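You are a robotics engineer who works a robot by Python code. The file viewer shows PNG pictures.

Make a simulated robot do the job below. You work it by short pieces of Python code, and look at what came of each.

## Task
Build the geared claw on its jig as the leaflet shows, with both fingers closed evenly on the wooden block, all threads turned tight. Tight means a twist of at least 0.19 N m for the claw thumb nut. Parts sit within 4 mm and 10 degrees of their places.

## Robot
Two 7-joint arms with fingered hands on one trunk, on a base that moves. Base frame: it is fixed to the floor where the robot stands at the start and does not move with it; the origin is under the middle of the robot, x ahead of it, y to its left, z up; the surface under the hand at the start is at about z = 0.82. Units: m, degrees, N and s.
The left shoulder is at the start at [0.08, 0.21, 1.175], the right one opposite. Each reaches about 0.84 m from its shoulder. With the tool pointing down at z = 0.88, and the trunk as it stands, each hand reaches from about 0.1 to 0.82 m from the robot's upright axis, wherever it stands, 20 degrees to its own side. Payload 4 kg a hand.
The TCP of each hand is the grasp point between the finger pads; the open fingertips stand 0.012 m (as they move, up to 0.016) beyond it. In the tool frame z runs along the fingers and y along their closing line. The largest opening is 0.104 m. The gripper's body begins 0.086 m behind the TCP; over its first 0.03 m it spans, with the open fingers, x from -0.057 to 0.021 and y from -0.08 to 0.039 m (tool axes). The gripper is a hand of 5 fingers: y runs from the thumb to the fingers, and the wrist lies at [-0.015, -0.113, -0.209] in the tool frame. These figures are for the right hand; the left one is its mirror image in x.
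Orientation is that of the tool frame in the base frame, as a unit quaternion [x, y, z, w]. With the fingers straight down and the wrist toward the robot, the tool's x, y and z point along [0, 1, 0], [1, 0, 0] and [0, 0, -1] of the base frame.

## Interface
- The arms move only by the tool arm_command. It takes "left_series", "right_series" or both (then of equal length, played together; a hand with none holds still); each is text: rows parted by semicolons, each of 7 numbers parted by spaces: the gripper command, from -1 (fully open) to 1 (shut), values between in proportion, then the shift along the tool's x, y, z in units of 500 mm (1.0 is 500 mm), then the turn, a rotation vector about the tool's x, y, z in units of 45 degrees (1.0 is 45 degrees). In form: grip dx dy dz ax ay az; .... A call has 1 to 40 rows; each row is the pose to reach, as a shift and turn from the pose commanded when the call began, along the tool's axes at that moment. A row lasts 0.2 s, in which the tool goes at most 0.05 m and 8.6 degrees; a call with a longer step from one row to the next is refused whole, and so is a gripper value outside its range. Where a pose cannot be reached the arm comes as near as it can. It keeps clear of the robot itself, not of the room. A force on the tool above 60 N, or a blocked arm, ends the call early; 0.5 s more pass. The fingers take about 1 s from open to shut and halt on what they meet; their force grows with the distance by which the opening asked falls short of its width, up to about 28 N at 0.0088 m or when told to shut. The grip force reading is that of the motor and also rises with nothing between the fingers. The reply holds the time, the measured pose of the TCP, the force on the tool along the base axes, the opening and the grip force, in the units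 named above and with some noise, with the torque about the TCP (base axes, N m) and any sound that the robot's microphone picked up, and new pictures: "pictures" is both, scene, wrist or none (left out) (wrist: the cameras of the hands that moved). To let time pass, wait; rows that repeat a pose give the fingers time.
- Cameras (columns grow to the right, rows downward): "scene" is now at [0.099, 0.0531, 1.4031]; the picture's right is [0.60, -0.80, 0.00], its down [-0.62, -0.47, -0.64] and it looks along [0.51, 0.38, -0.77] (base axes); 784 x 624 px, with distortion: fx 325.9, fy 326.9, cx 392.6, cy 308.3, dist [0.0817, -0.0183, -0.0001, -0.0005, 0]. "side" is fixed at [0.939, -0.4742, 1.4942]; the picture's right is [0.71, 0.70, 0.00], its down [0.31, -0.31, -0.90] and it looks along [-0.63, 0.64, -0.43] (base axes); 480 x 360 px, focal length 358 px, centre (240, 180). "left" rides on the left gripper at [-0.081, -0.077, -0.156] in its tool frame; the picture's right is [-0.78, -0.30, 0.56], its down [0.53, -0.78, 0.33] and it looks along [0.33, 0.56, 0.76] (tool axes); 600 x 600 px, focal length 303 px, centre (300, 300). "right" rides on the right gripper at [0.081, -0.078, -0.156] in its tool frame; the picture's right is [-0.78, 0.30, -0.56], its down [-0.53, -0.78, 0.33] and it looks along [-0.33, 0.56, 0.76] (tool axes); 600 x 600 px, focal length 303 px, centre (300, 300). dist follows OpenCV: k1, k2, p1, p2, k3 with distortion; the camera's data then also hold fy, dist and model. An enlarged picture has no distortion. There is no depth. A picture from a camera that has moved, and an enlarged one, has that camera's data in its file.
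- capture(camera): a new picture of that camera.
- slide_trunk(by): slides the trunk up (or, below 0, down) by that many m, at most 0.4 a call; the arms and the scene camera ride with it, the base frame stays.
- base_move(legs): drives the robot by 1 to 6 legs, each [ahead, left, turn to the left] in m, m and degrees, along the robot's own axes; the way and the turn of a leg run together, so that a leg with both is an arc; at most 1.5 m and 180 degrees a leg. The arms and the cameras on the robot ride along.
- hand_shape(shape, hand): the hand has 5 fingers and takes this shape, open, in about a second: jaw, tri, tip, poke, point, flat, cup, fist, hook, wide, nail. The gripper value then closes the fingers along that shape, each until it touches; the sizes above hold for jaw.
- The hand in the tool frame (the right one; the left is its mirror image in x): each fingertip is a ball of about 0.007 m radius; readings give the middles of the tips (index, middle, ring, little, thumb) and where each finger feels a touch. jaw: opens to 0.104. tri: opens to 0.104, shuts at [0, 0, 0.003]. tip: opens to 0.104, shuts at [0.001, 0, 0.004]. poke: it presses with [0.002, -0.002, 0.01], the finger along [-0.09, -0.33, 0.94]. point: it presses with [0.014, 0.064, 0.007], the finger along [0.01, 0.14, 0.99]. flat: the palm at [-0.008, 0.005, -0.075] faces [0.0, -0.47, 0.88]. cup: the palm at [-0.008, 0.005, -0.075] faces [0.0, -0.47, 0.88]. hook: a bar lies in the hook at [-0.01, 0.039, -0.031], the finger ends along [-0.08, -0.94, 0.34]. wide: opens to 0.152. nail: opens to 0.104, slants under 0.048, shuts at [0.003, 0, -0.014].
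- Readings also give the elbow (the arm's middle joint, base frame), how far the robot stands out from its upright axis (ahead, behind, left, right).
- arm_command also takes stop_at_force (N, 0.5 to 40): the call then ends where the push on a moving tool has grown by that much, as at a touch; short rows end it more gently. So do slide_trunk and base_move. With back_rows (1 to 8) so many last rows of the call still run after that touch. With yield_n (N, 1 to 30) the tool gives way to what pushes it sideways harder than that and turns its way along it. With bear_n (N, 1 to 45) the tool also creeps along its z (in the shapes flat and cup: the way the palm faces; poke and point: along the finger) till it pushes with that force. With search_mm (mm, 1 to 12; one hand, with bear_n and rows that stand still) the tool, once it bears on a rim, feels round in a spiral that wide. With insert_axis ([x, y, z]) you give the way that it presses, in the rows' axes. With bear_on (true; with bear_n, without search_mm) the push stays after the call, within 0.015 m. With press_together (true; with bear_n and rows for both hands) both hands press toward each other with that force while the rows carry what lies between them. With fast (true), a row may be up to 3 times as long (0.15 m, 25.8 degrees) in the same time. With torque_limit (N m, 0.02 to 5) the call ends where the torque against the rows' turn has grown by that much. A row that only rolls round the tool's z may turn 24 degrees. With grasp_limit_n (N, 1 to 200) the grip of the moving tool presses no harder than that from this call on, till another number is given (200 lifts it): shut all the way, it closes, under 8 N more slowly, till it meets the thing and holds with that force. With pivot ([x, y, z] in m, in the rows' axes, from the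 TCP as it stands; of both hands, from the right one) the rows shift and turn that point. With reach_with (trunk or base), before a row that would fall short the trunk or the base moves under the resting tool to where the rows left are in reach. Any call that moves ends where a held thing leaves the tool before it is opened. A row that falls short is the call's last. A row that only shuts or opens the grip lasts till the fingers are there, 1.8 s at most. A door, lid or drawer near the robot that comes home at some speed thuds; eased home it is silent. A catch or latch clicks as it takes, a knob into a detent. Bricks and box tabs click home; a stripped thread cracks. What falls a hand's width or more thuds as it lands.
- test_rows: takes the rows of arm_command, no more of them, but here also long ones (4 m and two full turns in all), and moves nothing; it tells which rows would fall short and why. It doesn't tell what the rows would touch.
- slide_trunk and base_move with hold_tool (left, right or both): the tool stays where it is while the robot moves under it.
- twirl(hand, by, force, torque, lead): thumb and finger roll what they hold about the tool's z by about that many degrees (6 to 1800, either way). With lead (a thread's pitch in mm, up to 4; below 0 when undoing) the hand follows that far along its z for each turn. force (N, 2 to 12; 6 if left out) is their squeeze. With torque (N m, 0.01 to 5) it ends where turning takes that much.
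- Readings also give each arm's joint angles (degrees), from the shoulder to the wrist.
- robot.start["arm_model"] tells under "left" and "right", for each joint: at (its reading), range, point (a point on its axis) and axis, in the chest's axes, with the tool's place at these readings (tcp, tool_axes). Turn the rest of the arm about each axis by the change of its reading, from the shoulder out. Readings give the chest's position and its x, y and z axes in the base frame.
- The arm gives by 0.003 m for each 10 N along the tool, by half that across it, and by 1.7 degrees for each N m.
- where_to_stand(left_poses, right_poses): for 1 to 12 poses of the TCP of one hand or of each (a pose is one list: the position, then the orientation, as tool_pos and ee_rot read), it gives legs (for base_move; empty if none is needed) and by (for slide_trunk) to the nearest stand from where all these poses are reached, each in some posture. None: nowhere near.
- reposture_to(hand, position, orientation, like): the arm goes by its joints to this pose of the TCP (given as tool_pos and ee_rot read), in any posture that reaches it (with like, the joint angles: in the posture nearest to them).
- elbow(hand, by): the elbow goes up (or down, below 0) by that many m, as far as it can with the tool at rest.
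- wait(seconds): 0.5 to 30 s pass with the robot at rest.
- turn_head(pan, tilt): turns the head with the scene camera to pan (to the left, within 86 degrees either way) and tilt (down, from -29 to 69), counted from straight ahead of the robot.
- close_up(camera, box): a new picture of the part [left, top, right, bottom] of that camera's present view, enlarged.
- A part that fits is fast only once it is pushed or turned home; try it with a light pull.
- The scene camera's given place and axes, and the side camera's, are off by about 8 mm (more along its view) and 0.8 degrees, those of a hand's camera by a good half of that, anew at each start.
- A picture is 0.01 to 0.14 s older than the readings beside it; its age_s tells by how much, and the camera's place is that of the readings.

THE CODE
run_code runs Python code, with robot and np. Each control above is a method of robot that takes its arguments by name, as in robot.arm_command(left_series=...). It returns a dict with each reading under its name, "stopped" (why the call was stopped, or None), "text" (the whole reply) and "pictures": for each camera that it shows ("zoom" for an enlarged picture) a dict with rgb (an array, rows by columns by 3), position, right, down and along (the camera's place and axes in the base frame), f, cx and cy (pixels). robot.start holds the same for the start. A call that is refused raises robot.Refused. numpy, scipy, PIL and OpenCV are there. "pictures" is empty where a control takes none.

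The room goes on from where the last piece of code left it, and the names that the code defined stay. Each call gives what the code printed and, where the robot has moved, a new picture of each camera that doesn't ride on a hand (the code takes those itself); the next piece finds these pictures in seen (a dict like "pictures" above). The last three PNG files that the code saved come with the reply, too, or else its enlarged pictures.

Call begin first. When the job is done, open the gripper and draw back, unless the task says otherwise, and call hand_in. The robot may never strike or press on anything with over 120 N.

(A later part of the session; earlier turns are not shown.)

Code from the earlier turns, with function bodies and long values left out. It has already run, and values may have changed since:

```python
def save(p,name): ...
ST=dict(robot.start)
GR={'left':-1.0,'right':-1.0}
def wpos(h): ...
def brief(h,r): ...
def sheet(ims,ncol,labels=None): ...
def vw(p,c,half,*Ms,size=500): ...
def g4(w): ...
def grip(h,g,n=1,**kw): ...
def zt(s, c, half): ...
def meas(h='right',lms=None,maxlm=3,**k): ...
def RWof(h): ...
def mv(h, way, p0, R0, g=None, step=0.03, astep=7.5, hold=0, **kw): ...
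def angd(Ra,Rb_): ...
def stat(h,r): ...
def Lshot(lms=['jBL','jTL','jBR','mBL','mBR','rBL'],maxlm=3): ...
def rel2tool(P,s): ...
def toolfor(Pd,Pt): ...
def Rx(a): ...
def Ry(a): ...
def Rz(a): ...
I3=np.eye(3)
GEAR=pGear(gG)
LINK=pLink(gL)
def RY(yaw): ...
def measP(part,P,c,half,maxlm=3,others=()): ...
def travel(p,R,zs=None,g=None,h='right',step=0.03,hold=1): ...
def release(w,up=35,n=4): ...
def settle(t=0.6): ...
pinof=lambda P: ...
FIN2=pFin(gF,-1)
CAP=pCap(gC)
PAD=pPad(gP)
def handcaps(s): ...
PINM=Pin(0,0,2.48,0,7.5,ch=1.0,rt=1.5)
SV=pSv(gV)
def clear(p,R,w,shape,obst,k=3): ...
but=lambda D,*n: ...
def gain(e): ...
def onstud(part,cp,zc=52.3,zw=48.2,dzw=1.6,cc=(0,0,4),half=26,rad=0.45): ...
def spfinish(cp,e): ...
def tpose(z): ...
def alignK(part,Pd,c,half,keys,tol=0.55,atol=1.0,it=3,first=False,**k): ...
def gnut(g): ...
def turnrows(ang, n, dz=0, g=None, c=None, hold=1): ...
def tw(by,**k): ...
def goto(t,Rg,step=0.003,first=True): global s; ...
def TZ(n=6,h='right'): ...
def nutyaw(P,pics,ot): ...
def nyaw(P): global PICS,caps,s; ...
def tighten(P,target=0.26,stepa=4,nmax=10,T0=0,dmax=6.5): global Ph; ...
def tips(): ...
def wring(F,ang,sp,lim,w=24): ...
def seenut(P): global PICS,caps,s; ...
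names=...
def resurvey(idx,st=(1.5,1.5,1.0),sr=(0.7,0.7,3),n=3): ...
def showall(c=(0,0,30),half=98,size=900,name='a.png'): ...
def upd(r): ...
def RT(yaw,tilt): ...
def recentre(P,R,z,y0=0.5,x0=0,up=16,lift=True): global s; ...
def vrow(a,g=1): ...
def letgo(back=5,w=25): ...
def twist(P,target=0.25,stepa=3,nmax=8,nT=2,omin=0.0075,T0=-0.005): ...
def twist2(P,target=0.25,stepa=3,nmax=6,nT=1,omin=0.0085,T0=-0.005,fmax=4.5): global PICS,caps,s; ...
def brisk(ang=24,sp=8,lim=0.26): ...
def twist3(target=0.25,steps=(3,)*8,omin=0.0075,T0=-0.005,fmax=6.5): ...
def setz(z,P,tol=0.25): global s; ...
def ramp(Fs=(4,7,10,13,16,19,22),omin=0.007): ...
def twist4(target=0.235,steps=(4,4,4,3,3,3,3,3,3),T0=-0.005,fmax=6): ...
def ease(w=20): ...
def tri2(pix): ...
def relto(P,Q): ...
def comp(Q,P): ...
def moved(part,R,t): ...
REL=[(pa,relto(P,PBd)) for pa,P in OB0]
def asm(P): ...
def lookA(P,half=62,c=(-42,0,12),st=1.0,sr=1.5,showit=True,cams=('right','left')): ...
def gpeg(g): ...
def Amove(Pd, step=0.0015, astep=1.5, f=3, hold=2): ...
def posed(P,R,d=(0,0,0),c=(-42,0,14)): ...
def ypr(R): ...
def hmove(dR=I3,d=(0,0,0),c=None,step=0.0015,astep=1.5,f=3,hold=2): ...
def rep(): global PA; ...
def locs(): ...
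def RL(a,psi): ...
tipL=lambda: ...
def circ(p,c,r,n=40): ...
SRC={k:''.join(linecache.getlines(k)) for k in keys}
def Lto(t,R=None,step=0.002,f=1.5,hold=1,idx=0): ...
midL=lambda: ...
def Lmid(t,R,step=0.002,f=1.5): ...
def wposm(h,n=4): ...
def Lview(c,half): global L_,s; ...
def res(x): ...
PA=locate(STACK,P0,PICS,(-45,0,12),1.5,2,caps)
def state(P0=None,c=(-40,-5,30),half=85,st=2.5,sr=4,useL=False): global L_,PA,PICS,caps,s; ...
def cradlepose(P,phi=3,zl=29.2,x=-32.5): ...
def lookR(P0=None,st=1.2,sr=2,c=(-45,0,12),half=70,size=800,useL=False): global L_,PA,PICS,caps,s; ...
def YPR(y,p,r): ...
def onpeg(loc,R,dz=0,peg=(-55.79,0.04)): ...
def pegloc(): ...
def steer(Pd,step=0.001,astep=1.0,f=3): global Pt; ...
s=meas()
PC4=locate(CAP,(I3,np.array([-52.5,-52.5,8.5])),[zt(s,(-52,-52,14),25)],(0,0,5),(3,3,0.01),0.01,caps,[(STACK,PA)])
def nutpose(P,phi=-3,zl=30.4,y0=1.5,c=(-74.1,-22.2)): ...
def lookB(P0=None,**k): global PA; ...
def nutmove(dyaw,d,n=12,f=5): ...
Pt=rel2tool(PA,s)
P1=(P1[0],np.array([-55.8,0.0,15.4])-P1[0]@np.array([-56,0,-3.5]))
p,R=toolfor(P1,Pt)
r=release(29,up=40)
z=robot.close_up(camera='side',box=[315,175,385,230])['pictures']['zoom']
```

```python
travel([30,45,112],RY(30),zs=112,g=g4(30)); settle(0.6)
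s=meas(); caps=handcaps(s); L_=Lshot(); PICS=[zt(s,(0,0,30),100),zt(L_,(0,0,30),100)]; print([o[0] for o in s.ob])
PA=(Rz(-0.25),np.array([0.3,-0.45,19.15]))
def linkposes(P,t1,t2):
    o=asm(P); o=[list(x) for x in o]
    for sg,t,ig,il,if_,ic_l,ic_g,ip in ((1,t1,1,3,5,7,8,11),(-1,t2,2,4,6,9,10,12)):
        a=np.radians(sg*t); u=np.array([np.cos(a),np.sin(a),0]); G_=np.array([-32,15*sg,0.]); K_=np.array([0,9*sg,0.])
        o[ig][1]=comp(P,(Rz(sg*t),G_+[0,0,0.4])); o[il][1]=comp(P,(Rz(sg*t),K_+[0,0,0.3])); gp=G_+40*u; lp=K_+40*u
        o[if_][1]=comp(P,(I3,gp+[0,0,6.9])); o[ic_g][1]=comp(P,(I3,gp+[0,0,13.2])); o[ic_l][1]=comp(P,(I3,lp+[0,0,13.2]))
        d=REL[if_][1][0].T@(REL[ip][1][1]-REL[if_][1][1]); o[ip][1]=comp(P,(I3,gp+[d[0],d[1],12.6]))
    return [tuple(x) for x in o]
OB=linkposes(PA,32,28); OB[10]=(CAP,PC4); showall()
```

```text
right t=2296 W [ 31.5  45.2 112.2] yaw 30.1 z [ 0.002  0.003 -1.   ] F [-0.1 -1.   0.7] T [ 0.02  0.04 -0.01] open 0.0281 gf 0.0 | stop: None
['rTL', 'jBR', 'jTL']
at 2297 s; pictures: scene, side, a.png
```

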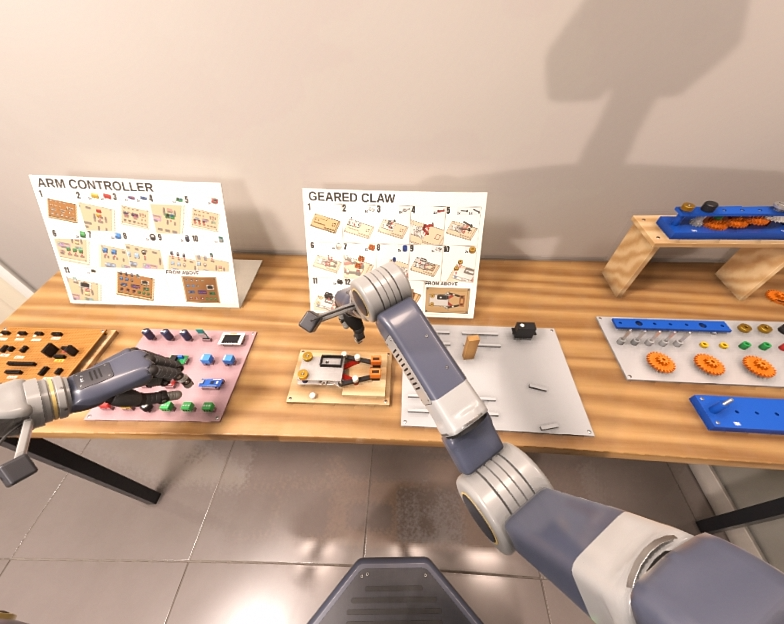

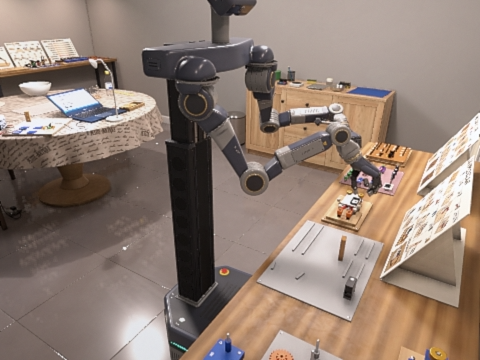

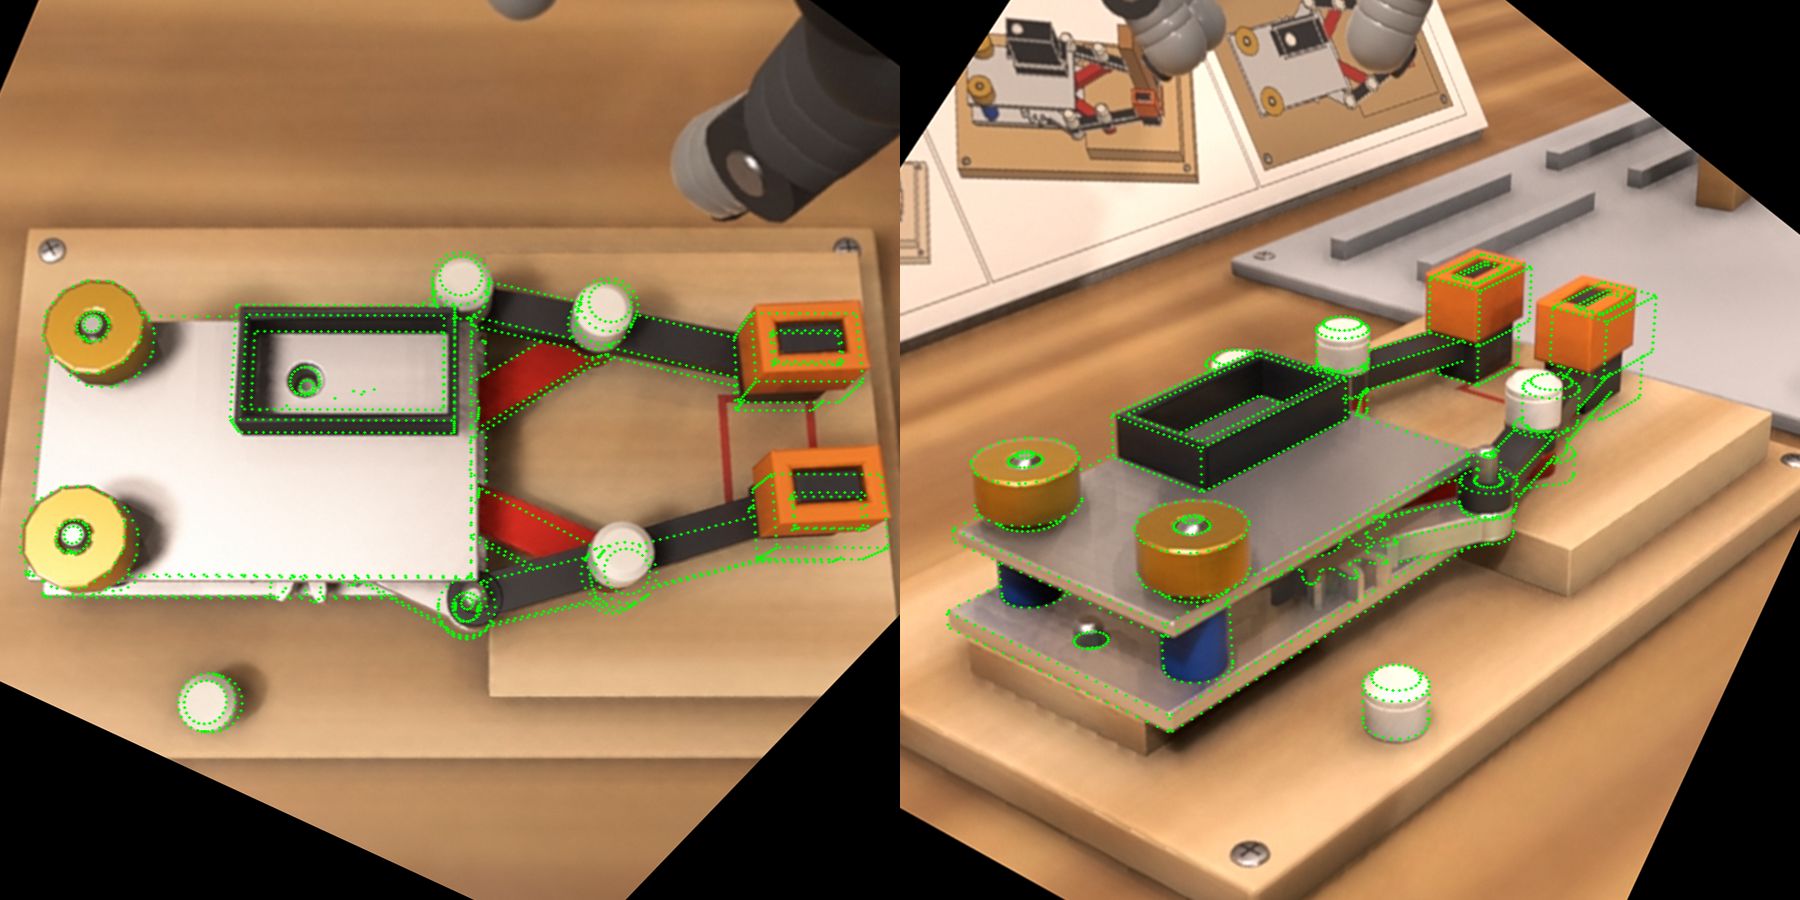

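```python
OB=linkposes(PA,32,26.5); OB[10]=(CAP,PC4)
OB[6]=(OB[6][0],(Rz(3.5)@OB[6][1][0],OB[6][1][1])); OB[12]=(OB[12][0],(Rz(3.5),OB[12][1][1]+[0,4.5,0])); OB[9]=(CAP,(I3,OB[9][1][1]+[0.5,2,0])); OB[4]=(OB[4][0],(Rz(-23.5),OB[4][1][1]))
PICS=[zt(s,(40,0,30),62),zt(L_,(40,0,30),62)]
resurvey([5,6,7,8,9,11,12,3,4,2],st=(1.5,2,1.0),sr=(1,1,3))
showall((40,0,30),58)
```

```text
fin1 at [ 2.5  34.48 25.67] yaw 2.39 up [-0.002  0.     1.   ] moved [ 0.1 -1.3 -0.4] 0.54
  fin2 at [  5.14 -32.32  25.56] yaw 2.56 up [-0.002 -0.007  1.   ] moved [ 1.2  1.  -0.5] 0.53
  cap1 at [33.24 28.51 32.46] yaw -1.53 up [-0.028 -0.019  0.999] moved [-1.1 -1.1  0.1] 0.60
  cap2 at [ 3.29 34.53 32.39] yaw -2.33 up [-0.033 -0.022  0.999] moved [ 0.9 -1.2  0. ] 0.69
  cap3 at [ 35.4 -24.   32.4] yaw 0.55 up [-0.039 -0.018  0.999] moved [-1.1  1.5  0.1] 0.57
  pad1 at [75.38 20.11 31.72] yaw 2.94 up [0.002 0.001 1.   ] moved [ 1.3  2.4 -0. ] 0.68
  pad2 at [ 76.32 -11.47  31.7 ] yaw 3.18 up [-0.001 -0.002  1.   ] moved [ 0.1 -0.  -0.1] 0.69
 link1 at [-0.2   7.83 21.42] yaw 32.15 up [0.039 0.017 0.999] moved [-0.5 -0.7  2. ] 0.58
 link2 at [-0.13 -8.96 20.03] yaw -23.18 up [0.002 0.001 1.   ] moved [-0.4  0.5  0.6] 0.54
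 gear2 at [-31.38 -15.53  19.62] yaw -25.18 up [-0.003  0.004  1.   ] moved [ 0.4 -0.2  0.1] 0.54
at 2297 s; pictures: a.png
```

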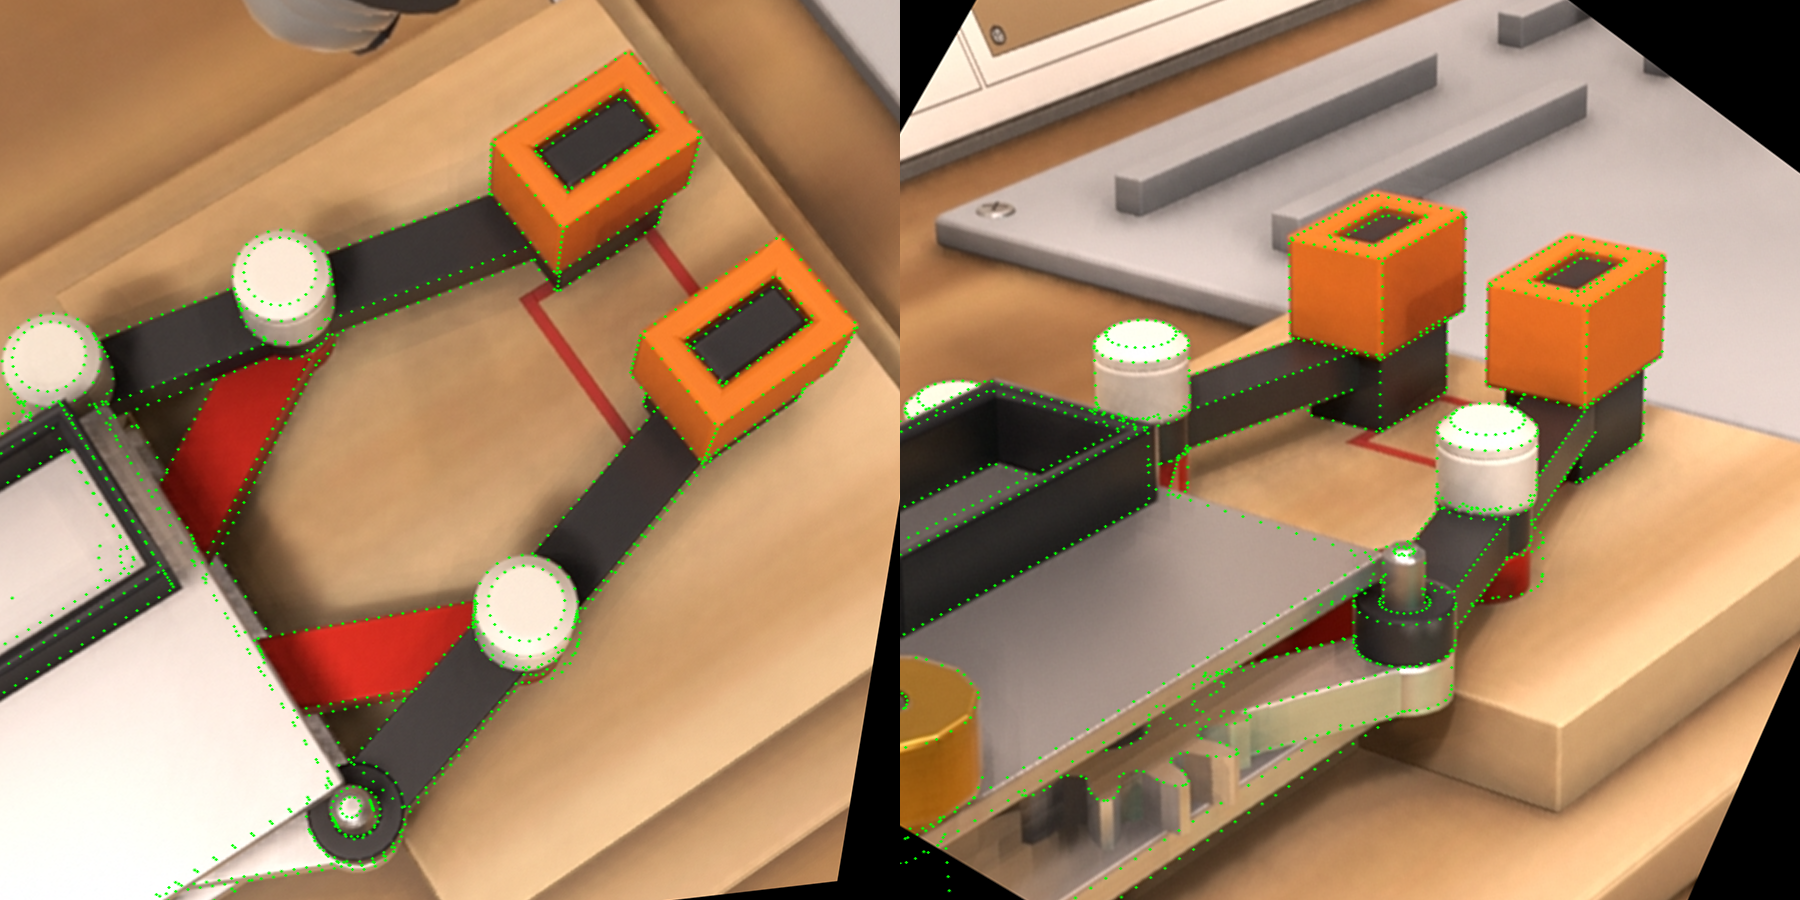

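```python
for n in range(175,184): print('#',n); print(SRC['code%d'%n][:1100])
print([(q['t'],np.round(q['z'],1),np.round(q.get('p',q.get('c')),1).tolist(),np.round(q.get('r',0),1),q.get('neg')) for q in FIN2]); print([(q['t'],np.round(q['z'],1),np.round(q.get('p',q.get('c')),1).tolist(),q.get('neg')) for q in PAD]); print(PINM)
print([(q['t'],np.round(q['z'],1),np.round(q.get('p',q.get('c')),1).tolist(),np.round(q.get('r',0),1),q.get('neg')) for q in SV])
z=robot.close_up(camera='scene',box=[305,272,400,318])['pictures']['zoom']; z2=robot.close_up(camera='scene',box=[385,275,480,320])['pictures']['zoom']; save(sheet([z['rgb'],z2['rgb']],1),'a.png')
```

```text
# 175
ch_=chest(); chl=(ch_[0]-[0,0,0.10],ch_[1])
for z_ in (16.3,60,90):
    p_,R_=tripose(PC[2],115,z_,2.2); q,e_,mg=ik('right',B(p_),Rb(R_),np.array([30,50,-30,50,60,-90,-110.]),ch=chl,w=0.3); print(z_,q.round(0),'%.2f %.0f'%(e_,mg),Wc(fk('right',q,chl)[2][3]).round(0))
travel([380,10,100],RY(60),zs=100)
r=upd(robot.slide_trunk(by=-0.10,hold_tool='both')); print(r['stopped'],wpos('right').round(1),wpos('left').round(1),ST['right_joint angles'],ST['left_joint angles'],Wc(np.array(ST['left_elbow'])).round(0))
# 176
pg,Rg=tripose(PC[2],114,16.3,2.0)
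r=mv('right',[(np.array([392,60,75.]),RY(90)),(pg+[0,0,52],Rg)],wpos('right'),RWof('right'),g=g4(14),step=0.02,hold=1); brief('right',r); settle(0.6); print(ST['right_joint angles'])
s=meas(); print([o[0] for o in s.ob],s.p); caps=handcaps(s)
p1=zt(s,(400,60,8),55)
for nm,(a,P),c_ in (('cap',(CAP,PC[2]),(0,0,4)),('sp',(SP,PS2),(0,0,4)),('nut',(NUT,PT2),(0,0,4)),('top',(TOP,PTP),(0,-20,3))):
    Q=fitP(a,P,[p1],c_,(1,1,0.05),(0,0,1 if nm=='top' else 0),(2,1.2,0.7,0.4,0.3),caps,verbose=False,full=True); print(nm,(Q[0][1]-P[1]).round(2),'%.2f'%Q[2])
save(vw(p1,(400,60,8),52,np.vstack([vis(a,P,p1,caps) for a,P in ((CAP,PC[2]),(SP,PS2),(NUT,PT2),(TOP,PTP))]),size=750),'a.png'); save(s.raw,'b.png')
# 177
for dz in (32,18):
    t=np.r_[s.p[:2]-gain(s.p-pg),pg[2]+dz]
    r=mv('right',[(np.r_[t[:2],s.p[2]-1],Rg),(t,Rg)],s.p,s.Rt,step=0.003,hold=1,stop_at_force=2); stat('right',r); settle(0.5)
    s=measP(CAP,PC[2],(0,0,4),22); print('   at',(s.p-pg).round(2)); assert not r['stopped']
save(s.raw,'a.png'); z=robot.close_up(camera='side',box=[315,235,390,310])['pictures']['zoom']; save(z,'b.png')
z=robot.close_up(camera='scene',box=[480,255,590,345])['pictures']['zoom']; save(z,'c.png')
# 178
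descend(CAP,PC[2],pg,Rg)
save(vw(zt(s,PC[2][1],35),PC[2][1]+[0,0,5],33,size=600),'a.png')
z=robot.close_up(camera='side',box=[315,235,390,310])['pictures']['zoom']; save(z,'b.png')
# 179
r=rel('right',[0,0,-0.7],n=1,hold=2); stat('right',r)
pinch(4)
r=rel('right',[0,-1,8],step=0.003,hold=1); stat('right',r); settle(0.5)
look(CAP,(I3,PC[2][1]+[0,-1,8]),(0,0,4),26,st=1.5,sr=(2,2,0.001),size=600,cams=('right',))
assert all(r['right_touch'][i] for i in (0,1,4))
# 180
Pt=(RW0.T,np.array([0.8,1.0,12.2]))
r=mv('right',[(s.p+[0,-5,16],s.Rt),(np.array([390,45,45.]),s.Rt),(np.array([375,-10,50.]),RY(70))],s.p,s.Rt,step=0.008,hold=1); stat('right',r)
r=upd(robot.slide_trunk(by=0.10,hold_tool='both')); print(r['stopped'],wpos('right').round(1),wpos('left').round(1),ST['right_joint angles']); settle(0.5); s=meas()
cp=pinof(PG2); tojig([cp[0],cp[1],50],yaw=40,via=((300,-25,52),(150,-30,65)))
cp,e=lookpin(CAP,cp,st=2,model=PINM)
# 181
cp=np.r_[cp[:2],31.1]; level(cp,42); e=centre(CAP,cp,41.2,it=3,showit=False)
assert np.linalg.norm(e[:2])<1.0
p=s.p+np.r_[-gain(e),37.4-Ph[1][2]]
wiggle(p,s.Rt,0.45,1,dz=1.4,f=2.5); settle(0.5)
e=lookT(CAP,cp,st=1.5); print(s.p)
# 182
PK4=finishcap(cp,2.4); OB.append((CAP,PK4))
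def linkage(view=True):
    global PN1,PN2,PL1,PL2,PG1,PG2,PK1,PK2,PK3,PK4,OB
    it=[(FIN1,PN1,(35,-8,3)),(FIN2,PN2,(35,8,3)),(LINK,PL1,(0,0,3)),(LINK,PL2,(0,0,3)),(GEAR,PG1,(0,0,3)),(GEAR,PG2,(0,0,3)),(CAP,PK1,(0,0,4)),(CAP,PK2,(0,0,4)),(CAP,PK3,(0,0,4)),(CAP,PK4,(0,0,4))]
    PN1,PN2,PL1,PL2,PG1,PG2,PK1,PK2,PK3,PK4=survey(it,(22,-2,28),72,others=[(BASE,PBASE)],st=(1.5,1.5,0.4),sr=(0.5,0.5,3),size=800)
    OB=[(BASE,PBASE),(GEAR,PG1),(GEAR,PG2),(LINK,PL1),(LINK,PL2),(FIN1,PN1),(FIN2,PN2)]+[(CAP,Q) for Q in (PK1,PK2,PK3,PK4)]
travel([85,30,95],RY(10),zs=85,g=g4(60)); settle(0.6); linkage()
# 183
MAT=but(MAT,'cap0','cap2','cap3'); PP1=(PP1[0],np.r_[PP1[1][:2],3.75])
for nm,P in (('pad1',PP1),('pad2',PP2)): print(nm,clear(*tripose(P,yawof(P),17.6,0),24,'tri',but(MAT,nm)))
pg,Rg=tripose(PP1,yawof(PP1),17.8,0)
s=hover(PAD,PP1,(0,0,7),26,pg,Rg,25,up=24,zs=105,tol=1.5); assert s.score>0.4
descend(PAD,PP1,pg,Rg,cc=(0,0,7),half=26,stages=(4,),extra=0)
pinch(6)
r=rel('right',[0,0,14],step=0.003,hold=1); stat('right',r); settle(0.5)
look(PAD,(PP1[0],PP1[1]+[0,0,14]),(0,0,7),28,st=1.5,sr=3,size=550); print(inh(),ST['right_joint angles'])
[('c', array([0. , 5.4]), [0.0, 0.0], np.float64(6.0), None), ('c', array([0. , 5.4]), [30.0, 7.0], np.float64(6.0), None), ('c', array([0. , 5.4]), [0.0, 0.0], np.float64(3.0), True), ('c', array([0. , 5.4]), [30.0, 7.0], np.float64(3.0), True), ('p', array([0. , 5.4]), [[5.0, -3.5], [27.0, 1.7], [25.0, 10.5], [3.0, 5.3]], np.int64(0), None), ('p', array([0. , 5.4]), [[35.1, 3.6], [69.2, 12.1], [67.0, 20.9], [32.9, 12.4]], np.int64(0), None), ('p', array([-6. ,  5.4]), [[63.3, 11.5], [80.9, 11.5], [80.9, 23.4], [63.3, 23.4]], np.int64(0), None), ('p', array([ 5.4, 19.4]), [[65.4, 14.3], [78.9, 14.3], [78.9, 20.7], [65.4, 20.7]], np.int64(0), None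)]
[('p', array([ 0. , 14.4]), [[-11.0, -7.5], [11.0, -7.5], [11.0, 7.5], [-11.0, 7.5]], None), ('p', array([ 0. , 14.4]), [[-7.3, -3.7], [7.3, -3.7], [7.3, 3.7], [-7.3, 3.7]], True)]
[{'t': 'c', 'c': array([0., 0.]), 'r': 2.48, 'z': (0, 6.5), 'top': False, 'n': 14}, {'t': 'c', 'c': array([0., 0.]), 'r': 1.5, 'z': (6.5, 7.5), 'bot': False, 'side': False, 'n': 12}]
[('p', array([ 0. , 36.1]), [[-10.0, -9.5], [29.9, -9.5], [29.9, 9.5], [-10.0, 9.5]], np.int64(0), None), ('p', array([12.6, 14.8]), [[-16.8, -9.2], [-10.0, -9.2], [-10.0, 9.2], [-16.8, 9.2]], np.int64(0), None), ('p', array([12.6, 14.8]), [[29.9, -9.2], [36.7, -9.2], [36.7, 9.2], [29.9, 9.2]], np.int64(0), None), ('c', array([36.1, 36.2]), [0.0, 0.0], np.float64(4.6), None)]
at 2297 s; pictures: a.png
```

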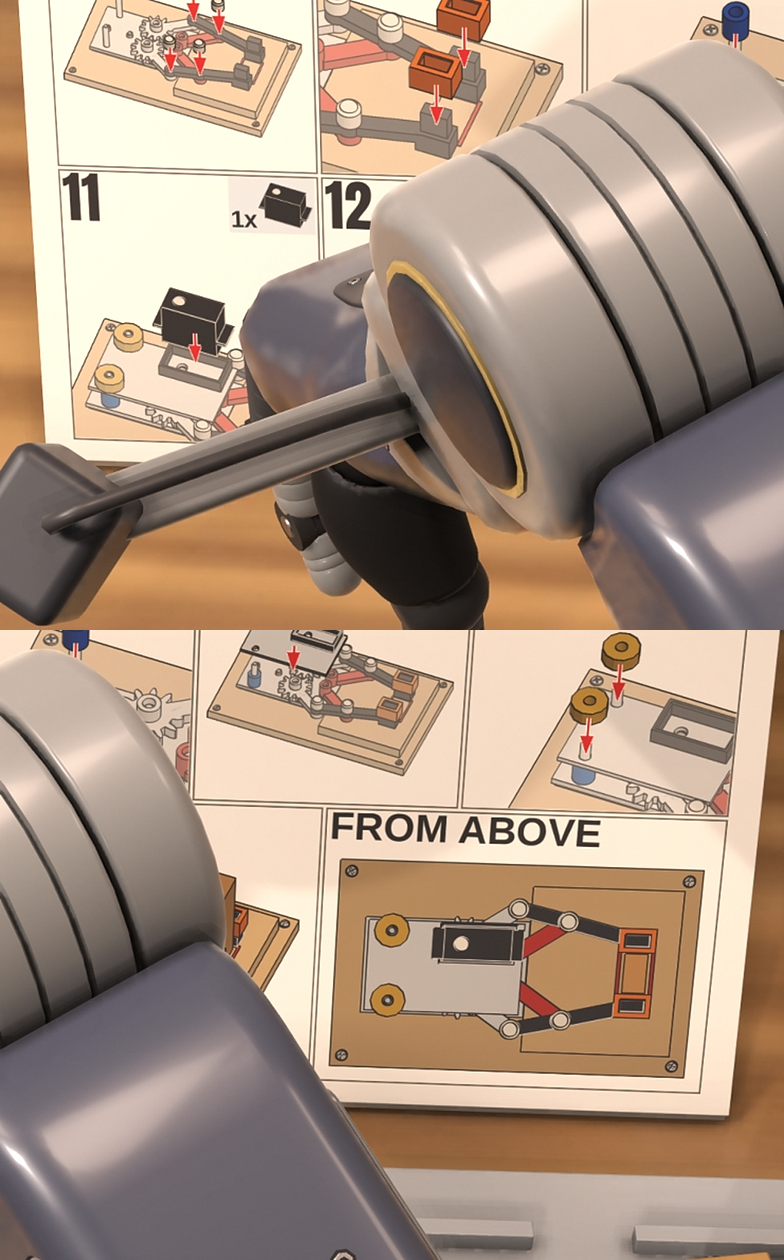

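```python
print([(q['t'],np.round(q['z'],1).tolist(),np.round(q.get('r',0),1),len(q.get('p',[]))) for q in GEAR])
for q in GEAR:
    if q['t']=='p': P_=np.array(q['p']); rr=np.linalg.norm(P_,axis=1); print(np.round(np.degrees(np.arctan2(P_[:,1],P_[:,0]))[rr>rr.max()-0.8]),rr.max().round(1))
K1=np.array([0.3,8.55]); Rg=RY(40)
for th in (30,45,62):
    a=np.radians(th); c=K1+[40*np.cos(a)-1.5,40*np.sin(a)]; O_={n:o for n,o in zip(names,linkposes(PA,th,th)) if n not in('cap1','cap4')}
    p=np.r_[c,45.0]-Rg@[0,1.8,0]; print(th,c.round(1),clear(p,Rg,15,'tri',O_,4))
```

```text
[('p', [0.0, 5.7], np.int64(0), 72), ('c', [5.7, 13.7], np.float64(5.9), 0), ('c', [0.0, 13.7], np.float64(3.2), 0), ('p', [0.0, 5.7], np.int64(0), 4), ('c', [0.0, 5.7], np.float64(5.6), 0), ('c', [5.7, 16.9], np.float64(2.4), 0), ('c', [16.9, 17.9], np.float64(1.2), 0)]
[   5.   10.   35.   40.   65.   70.   95.  100.  125.  130.  155.  160. -175. -170. -145. -140. -115. -110.  -85.  -80.  -55.  -50.  -25.  -20.] 17.3
[-7.  7.] 40.3
30 [33.4 28.6] [('cap2', -0.9), ('fin1', 0.5), ('gear1', 2.4), ('link1', 2.8)]
45 [27.1 36.8] [('cap2', -1.0), ('gear1', 0.4), ('fin1', 0.5), ('pad1', 3.8)]
62 [17.6 43.9] [('cap2', -1.0), ('fin1', 0.5), ('gear1', 1.6), ('link1', 2.7)]
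at 2297 s; pictures: none, as the robot has not moved
```

```python
Rg=RY(-28); w=28; K2=np.array([0.3,-9.45]); off=Rg@np.array([0,w/2+7.2-10.1,0])
def arc2(th): a=np.radians(th); return np.r_[K2+39*np.array([np.cos(a),-np.sin(a)]),45.2]-off
print(OB[9][1][1], arc2(22)+off)
for th in (18.5,22,40,60):
    O_={n:o for n,o in zip(names,linkposes(PA,max(th,22)+6,max(th,22))) if n not in('cap3','cap4')}; O_['cap4']=(CAP,PC4); print(th,clear(arc2(th),Rg,w,'tri',O_,3))
travel(arc2(18)+[0,0,16],Rg,zs=90,g=g4(w)); settle(0.5); s=meas(); print((s.p-arc2(18)).round(1),[o[0] for o in s.ob])
r=mv('right',[(arc2(18)+[0,0,12],Rg),(arc2(18),Rg)],s.p,s.Rt,step=0.002,hold=1,stop_at_force=2); stat('right',r); settle(0.5); s=meas(); print((s.p-arc2(18)).round(1))
c=(35,-20,35); save(sheet([vw(zt(s,c,45),c,42,size=650),vw(zt(Lshot(),c,45),c,42,size=650)],2),'a.png')
```

```text
[ 35.4001 -24.0001  32.4027] [ 36.4602 -24.0597  45.2   ]
18.5 [('fin2', 0.7), ('link2', 2.2), ('pad2', 3.7)]
22 [('link2', -0.1), ('fin2', 0.7), ('pad2', 4.3)]
40 [('fin2', 0.7), ('link2', 2.2), ('pad2', 4.1)]
60 [('fin2', 0.7), ('link2', 4.0), ('pad2', 4.0)]
right t=2300 W [ 30.8 -30.4  61.1] yaw -27.7 z [ 0.001 -0.006 -1.   ] F [-0.   0.3 -0.4] T [-0.02 -0.05 -0.01] open 0.0272 gf 0.1 | stop: None
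[-1.3  0.3 16.4] ['jBL', 'jTL', 'mTL']
  F [ 0.5 -0.6 -0.4] T [0.01 0.03 0.  ] open 0.0272 gf 0.2 touch [] z [ 30.6 -30.5  43.6] 
[-0.7  0.4 -0.8]
at 2304 s; pictures: scene, side, a.png
```

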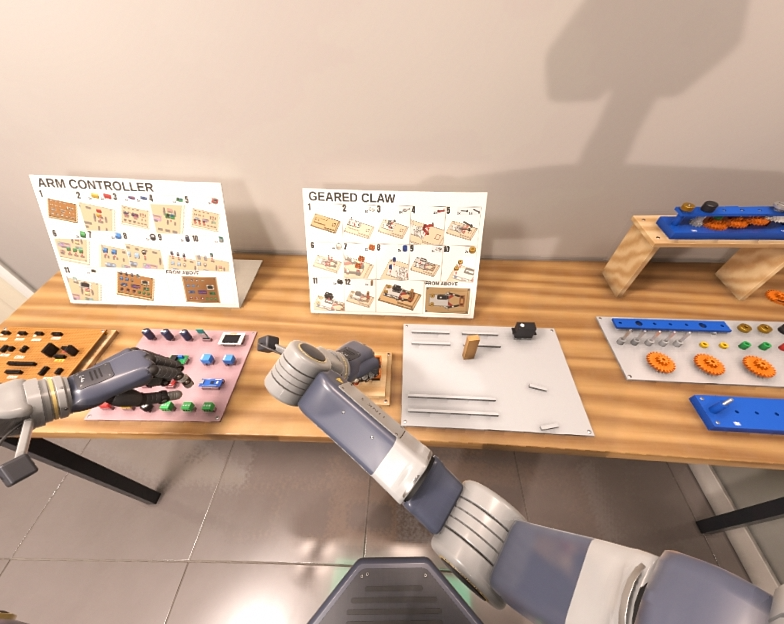

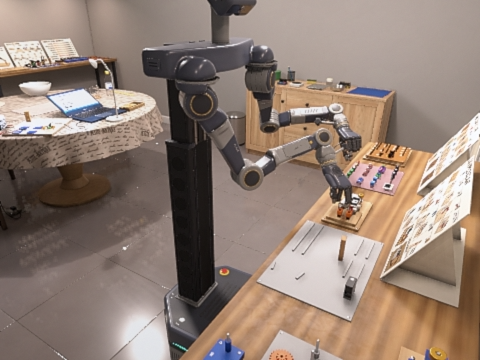

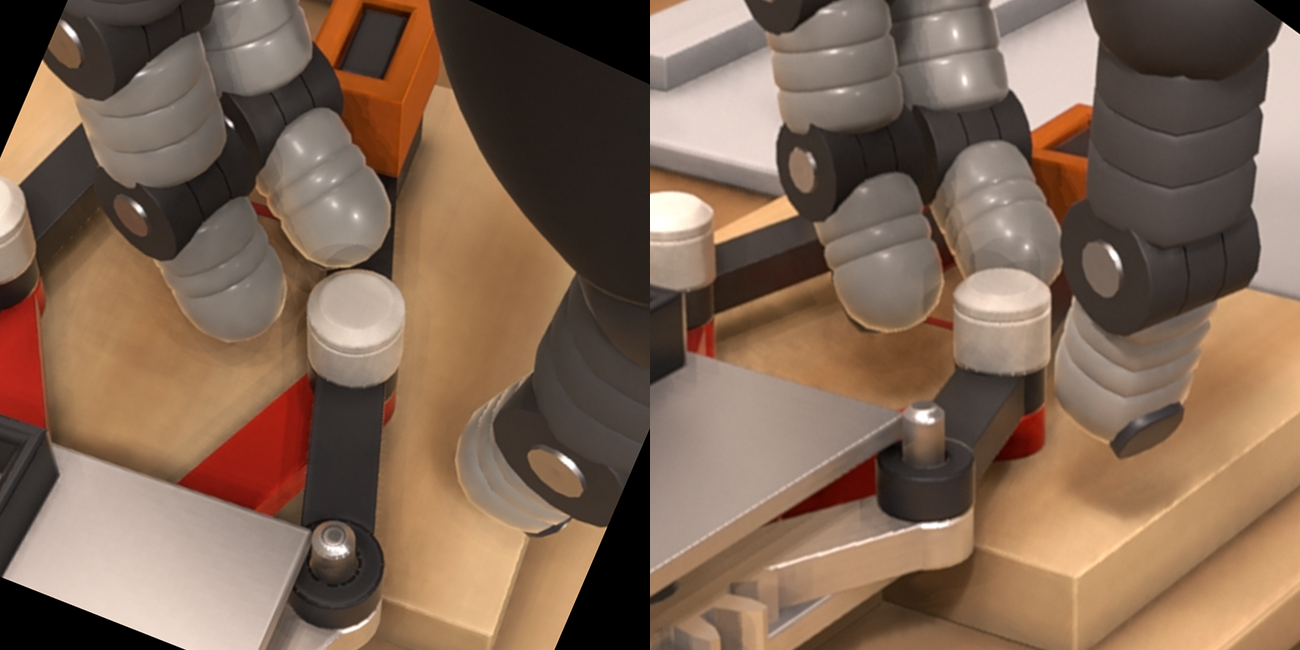

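```python
way=[(arc2(t)+[0,0,-0.3],Rg) for t in np.arange(20,58.1,2)]
r=mv('right',way,s.p,s.Rt,step=0.002,hold=2,stop_at_force=3.5); stat('right',r); r=settle(0.5); stat('right',r); s=meas()
r=mv('right',[(s.p+[1.8,1.5,0],Rg),(s.p+[2.5,2,8],Rg),(s.p+[2.5,2,45],Rg)],s.p,s.Rt,step=0.004,hold=1)
travel([20,30,112],RY(30),g=g4(30)); settle(0.6)
s=meas(); caps=handcaps(s); L_=Lshot(); PICS=[zt(s,(20,0,30),75),zt(L_,(20,0,30),75)]
OB=linkposes(PA,55,56); OB[10]=(CAP,PC4); resurvey([5,6,7,8,9,11,12,2],st=(3,3,0.7),sr=(0.7,0.7,4)); showall((20,0,30),72)
```

```text
F [-0.   0.4  0.4] T [-0.02  0.   -0.05] open 0.0271 gf 0.1 touch [(0, [3.5, 16.0, 4.2])] z [ 16.  -51.   45.4] 
  F [-0.1  0.8  0.1] T [-0.04  0.02  0.03] open 0.0272 gf 0.1 touch [(0, [3.5, 15.5, 3.5])] z [ 16.1 -51.2  45.4] 
right t=2315 W [ 22.5  29.1 112.2] yaw 29.7 z [-0.006 -0.001 -1.   ] F [ 1.1 -0.1  0.4] T [-0.01 -0.03  0.  ] open 0.0283 gf 0.0 | stop: None
  fin1 at [-3.46 43.28 26.05] yaw -2.45 up [ 0.003 -0.01   1.   ] moved [ 5.1 -4.1  0. ] 0.39
  fin2 at [ -8.05 -46.95  25.64] yaw -1.77 up [ 0.002 -0.014  1.   ] moved [ 1.5  1.6 -0.4] 0.48
  cap1 at [26.82 35.02 32.53] yaw -2.86 up [-0.006  0.006  1.   ] moved [ 3.4 -6.2  0.2] 0.54
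  cap2 at [-3.39 43.52 32.41] yaw -0.43 up [-0.026 -0.011  1.   ] moved [ 5.2 -3.8  0.1] 0.63
  cap3 at [ 22.04 -41.36  32.47] yaw 0.80 up [-0.01   0.001  1.   ] moved [-0.4  1.3  0.1] 0.54
  pad1 at [67.67 22.43 31.79] yaw -2.28 up [-0.001 -0.     1.   ] moved [ 4.5 -6.9  0. ] 0.62
  pad2 at [ 64.49 -31.54  31.82] yaw -1.37 up [-0.009 -0.006  1.   ] moved [ 1.8 -0.4  0.1] 0.63
 gear2 at [-32.28 -15.25  19.94] yaw -51.83 up [-0.006 -0.027  1.   ] moved [-0.5  0.1  0.4] 0.49
at 2315 s; pictures: scene, side, a.png
```

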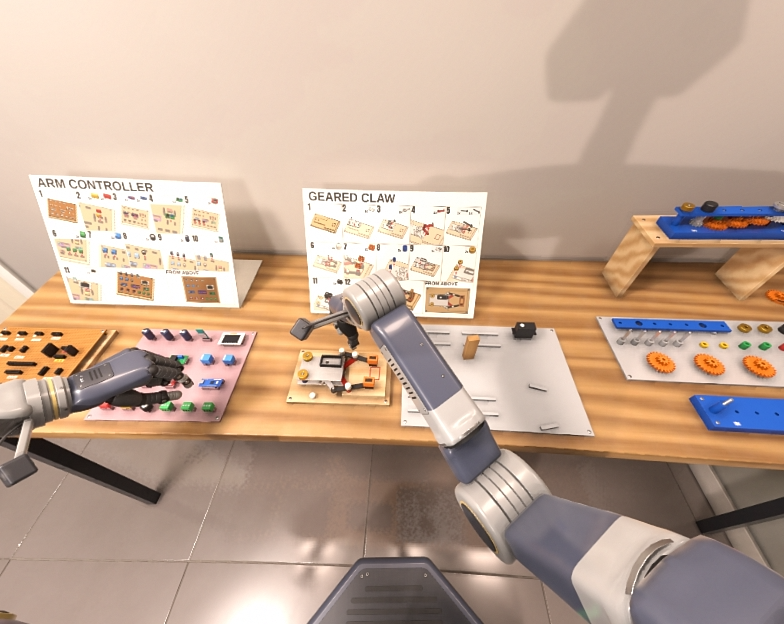

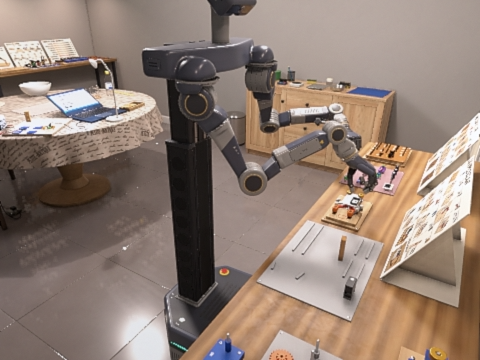

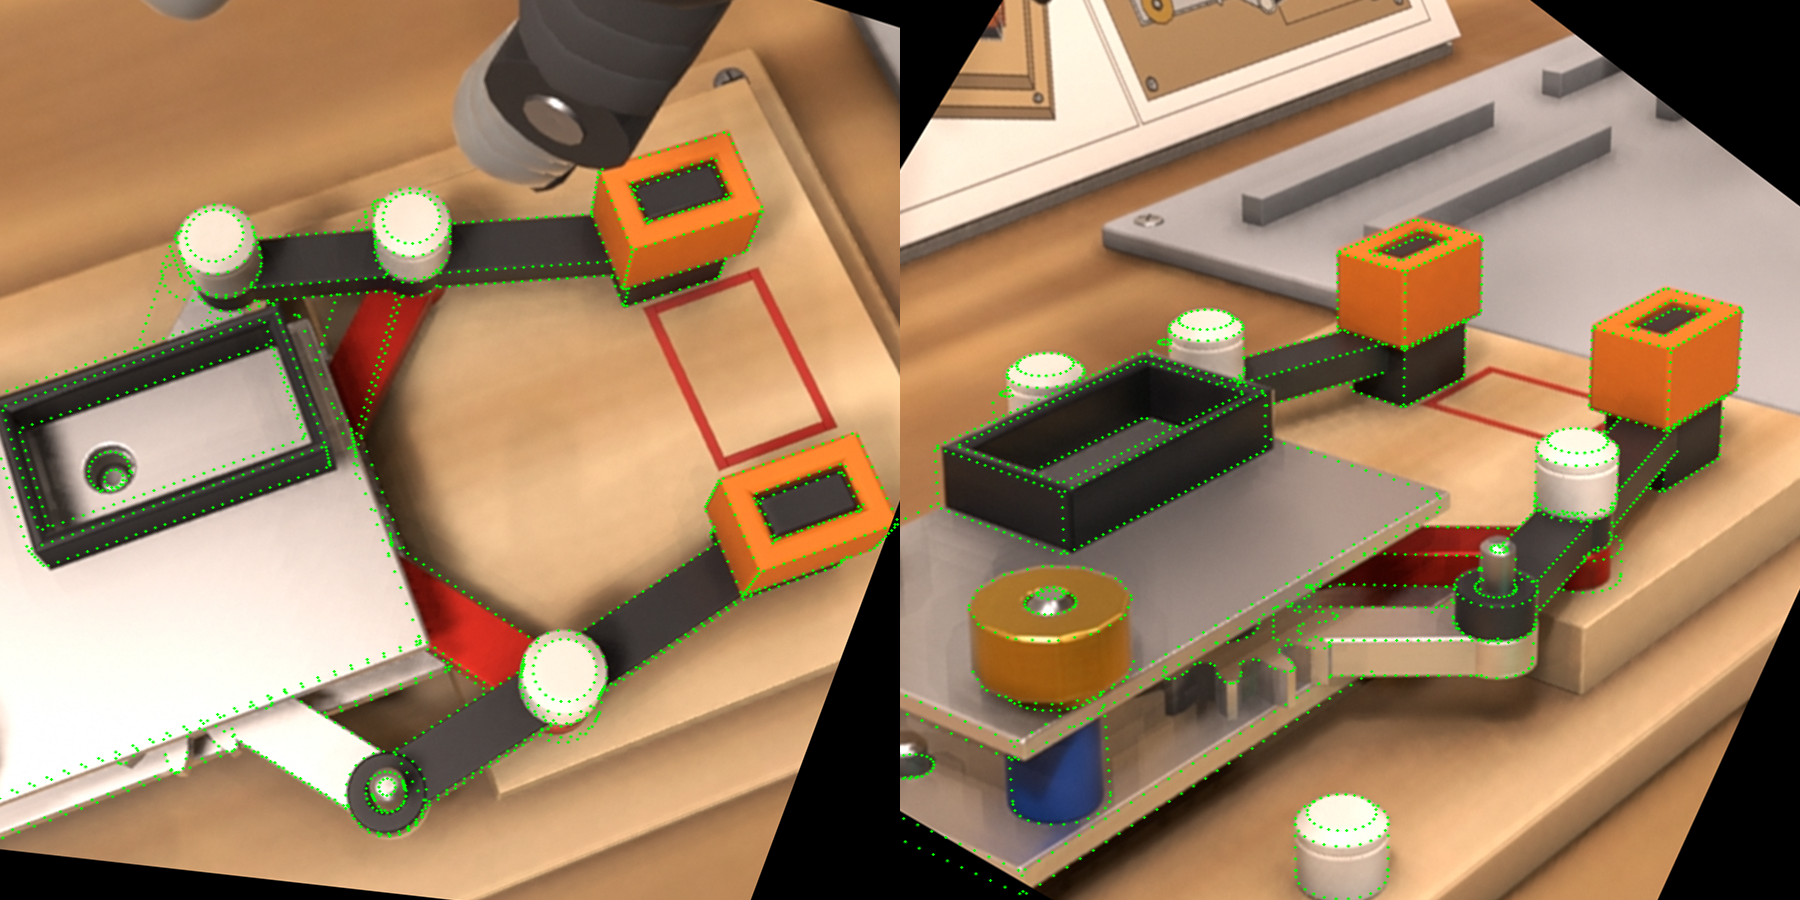

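```python
OB[1]=(GEAR,(Rz(45.5),OB[1][1][1])); OB[3]=(LINK,(Rz(44.5),OB[3][1][1])); OB[4]=(LINK,(Rz(-54),OB[4][1][1]))
O_={n:o for n,o in zip(names,OB) if n!='cap4'}; cp=pinof(OB[2][1]); print(cp)
for yaw in (60,70,80,90,100):
    for tilt in (0,8):
        R=Rx(tilt)@RY(yaw); p=PC4[1]+[0,0,7.5]-R@np.array([0,1.8,4.4]); 
        p2=np.r_[cp[:2],32.4+7.5]-R@np.array([0,1.8,4.4]); print(yaw,tilt,R[:,2].round(2),clear(p,R,17,'tri',O_,2),clear(p2,R,14,'tri',but(O_,'gear2'),3))
```

```text
[ -7.5626 -46.6887  19.2341]
60 0 [ 0.  0. -1.] [('nut2', -9.9), ('sp2', -4.4)] [('top', -2.5), ('cap3', 0.2), ('fin2', 1.2)]
60 8 [ 0.    0.14 -0.99] [('nut2', -6.9), ('sp2', -1.3)] [('top', -1.5), ('cap3', 0.5), ('fin2', 0.5)]
70 0 [ 0.  0. -1.] [('nut2', -5.7), ('base', -3.5)] [('cap3', -2.3), ('top', -1.6), ('fin2', 0.6)]
70 8 [ 0.    0.14 -0.99] [('nut2', -5.8), ('base', -0.3)] [('cap3', -1.8), ('top', -1.2), ('fin2', -0.3)]
80 0 [ 0.  0. -1.] [('nut2', -5.5), ('base', -5.1)] [('cap3', -2.8), ('top', 0.0), ('fin2', 0.4)]
80 8 [ 0.    0.14 -0.99] [('nut2', -2.7), ('fin2', -1.0)] [('cap3', -3.4), ('fin2', -0.0), ('top', 0.5)]
90 0 [ 0.  0. -1.] [('base', -5.1), ('nut2', -4.0)] [('cap3', -3.0), ('fin2', 0.4), ('link2', 2.0)]
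90 8 [ 0.    0.14 -0.99] [('base', -1.3), ('fin2', -1.3)] [('cap3', -3.0), ('fin2', 0.3), ('link2', 2.5)]
100 0 [ 0.  0. -1.] [('nut2', -3.9), ('base', -3.6)] [('cap3', -3.7), ('fin2', 0.3), ('link2', 0.7)]
100 8 [ 0.    0.14 -0.99] [('nut2', -0.7), ('fin2', -0.7)] [('cap3', -3.5), ('fin2', 0.0), ('link2', 0.6)]
at 2315 s; pictures: none, as the robot has not moved
```

```python
JB=[{'t':'p','p':np.array([[-108,-66],[108,-66],[108,66],[-108,66.]]),'z':(0,8.2)}]; O2=dict(O_,jig=(JB,(I3,np.zeros(3))))
for yaw in (70,80,90):
    for tilt in (15,22,30):
        R=RY(yaw)@Ry(-tilt); R=R if R[1,2]>0 else RY(yaw)@Ry(tilt); p=PC4[1]+[0,0,8.0]-R@np.array([0.3,0,4.2]); o=[clear(p,R,19,'tip',O2,2)]
        for y2 in (50,60,70):
            R2=Rz(y2-yaw)@R; p2=np.r_[cp[:2],32.4+8.0]-R2@np.array([0.3,0,4.2]); o.append(clear(p2,R2,15,'tip',but(O_,'gear2'),1))
        print(yaw,tilt,R[:,2].round(2),*o)
```

```text
70 15 [ 0.09  0.24 -0.97] [('nut2', -4.0), ('jig', -0.4)] [('top', 0.9)] [('cap3', 1.0)] [('cap3', -1.1)]
70 22 [ 0.13  0.35 -0.93] [('nut2', -2.9), ('jig', -0.2)] [('top', 0.7)] [('cap3', 1.3)] [('cap3', -0.9)]
70 30 [ 0.17  0.47 -0.87] [('jig', 0.1), ('nut2', 0.4)] [('top', 0.5)] [('fin2', 1.4)] [('cap3', -0.4)]
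80 15 [ 0.04  0.25 -0.97] [('nut2', -3.1), ('jig', -0.4)] [('top', 0.9)] [('cap3', 1.0)] [('cap3', -1.1)]
80 22 [ 0.07  0.37 -0.93] [('jig', -0.2), ('nut2', 0.4)] [('top', 0.7)] [('cap3', 1.3)] [('cap3', -0.9)]
80 30 [ 0.09  0.49 -0.87] [('jig', 0.1), ('nut2', 4.4)] [('top', 0.5)] [('fin2', 1.4)] [('cap3', -0.4)]
90 15 [ 0.    0.26 -0.97] [('fin2', -0.5), ('jig', -0.4)] [('top', 0.9)] [('cap3', 1.0)] [('cap3', -1.1)]
90 22 [ 0.    0.37 -0.93] [('fin2', -0.6), ('jig', -0.2)] [('top', 0.7)] [('cap3', 1.3)] [('cap3', -0.9)]
90 30 [ 0.    0.5  -0.87] [('jig', 0.1), ('fin2', 0.2)] [('top', 0.5)] [('fin2', 1.4)] [('cap3', -0.4)]
at 2315 s; pictures: none, as the robot has not moved
```

```python
r=upd(robot.hand_shape(shape='tip',hand='right')); GR['right']=-1; r=grip('right',g4(20),5,grasp_limit_n=3.5); print(tips())
Rg=RY(80)@Ry(-26); Rg=Rg if Rg[1,2]>0 else RY(80)@Ry(26); pg=PC4[1]+[0,0,8.0]-Rg@np.array([0.3,0,4.2]); print(pg.round(1),Rg[:,2].round(2))
r=mv('right',[(np.array([-30,-55,100.]),RY(60)),(pg+[0,0,45],Rg)],wpos('right'),RWof('right'),step=0.012,astep=5,hold=1); brief('right',r); settle(0.5); print(ST['right_joint angles'])
ot=[o for n,o in O_.items()]
s=measP(CAP,PC4,(0,0,4),22,others=ot); print((s.p-pg).round(1),angd(s.Rt,Rg).round(1))
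r=mv('right',[(pg+[0,0,40],Rg),(pg+[0,0,14],Rg)],s.p,s.Rt,step=0.004,hold=1,stop_at_force=2.5); settle(0.5)
s=measP(CAP,PC4,(0,0,4),22,others=ot); print((s.p-pg).round(1)); c=PC4[1]+[0,0,14]
save(sheet([vw(zt(s,c,45),c,42,size=650),vw(zt(Lshot(),c,55),c,52,size=650)],2),'a.png')
```

```text
[[0.8, 17.1, 2.8], [-9.1, -4.0, -47.1], [-0.3, -18.0, 3.5]]
[-53.1 -54.6  20.4] [ 0.08  0.43 -0.9 ]
right t=2322 W [-55.8 -53.   66.3] yaw 80.2 z [ 0.082  0.431 -0.899] F [0.5 1.2 0.1] T [-0.02  0.   -0.01] open 0.0211 gf 0.0 | stop: None
[-29.5, 27.6, -24.1, 81.9, 5.6, -63.7, -31.1]
  measP ['jBL'] part seen off by [ 0.07 -0.11 -0.03] score 0.71
[-2.4 -0.2 45.3] [-0.2 -0.6  0.3]
  measP ['jBL'] part seen off by [-0.01 -0.05  0.  ] score 0.64
[ 0.6  0.4 12.6]
at 2325 s; pictures: scene, side, a.png
```

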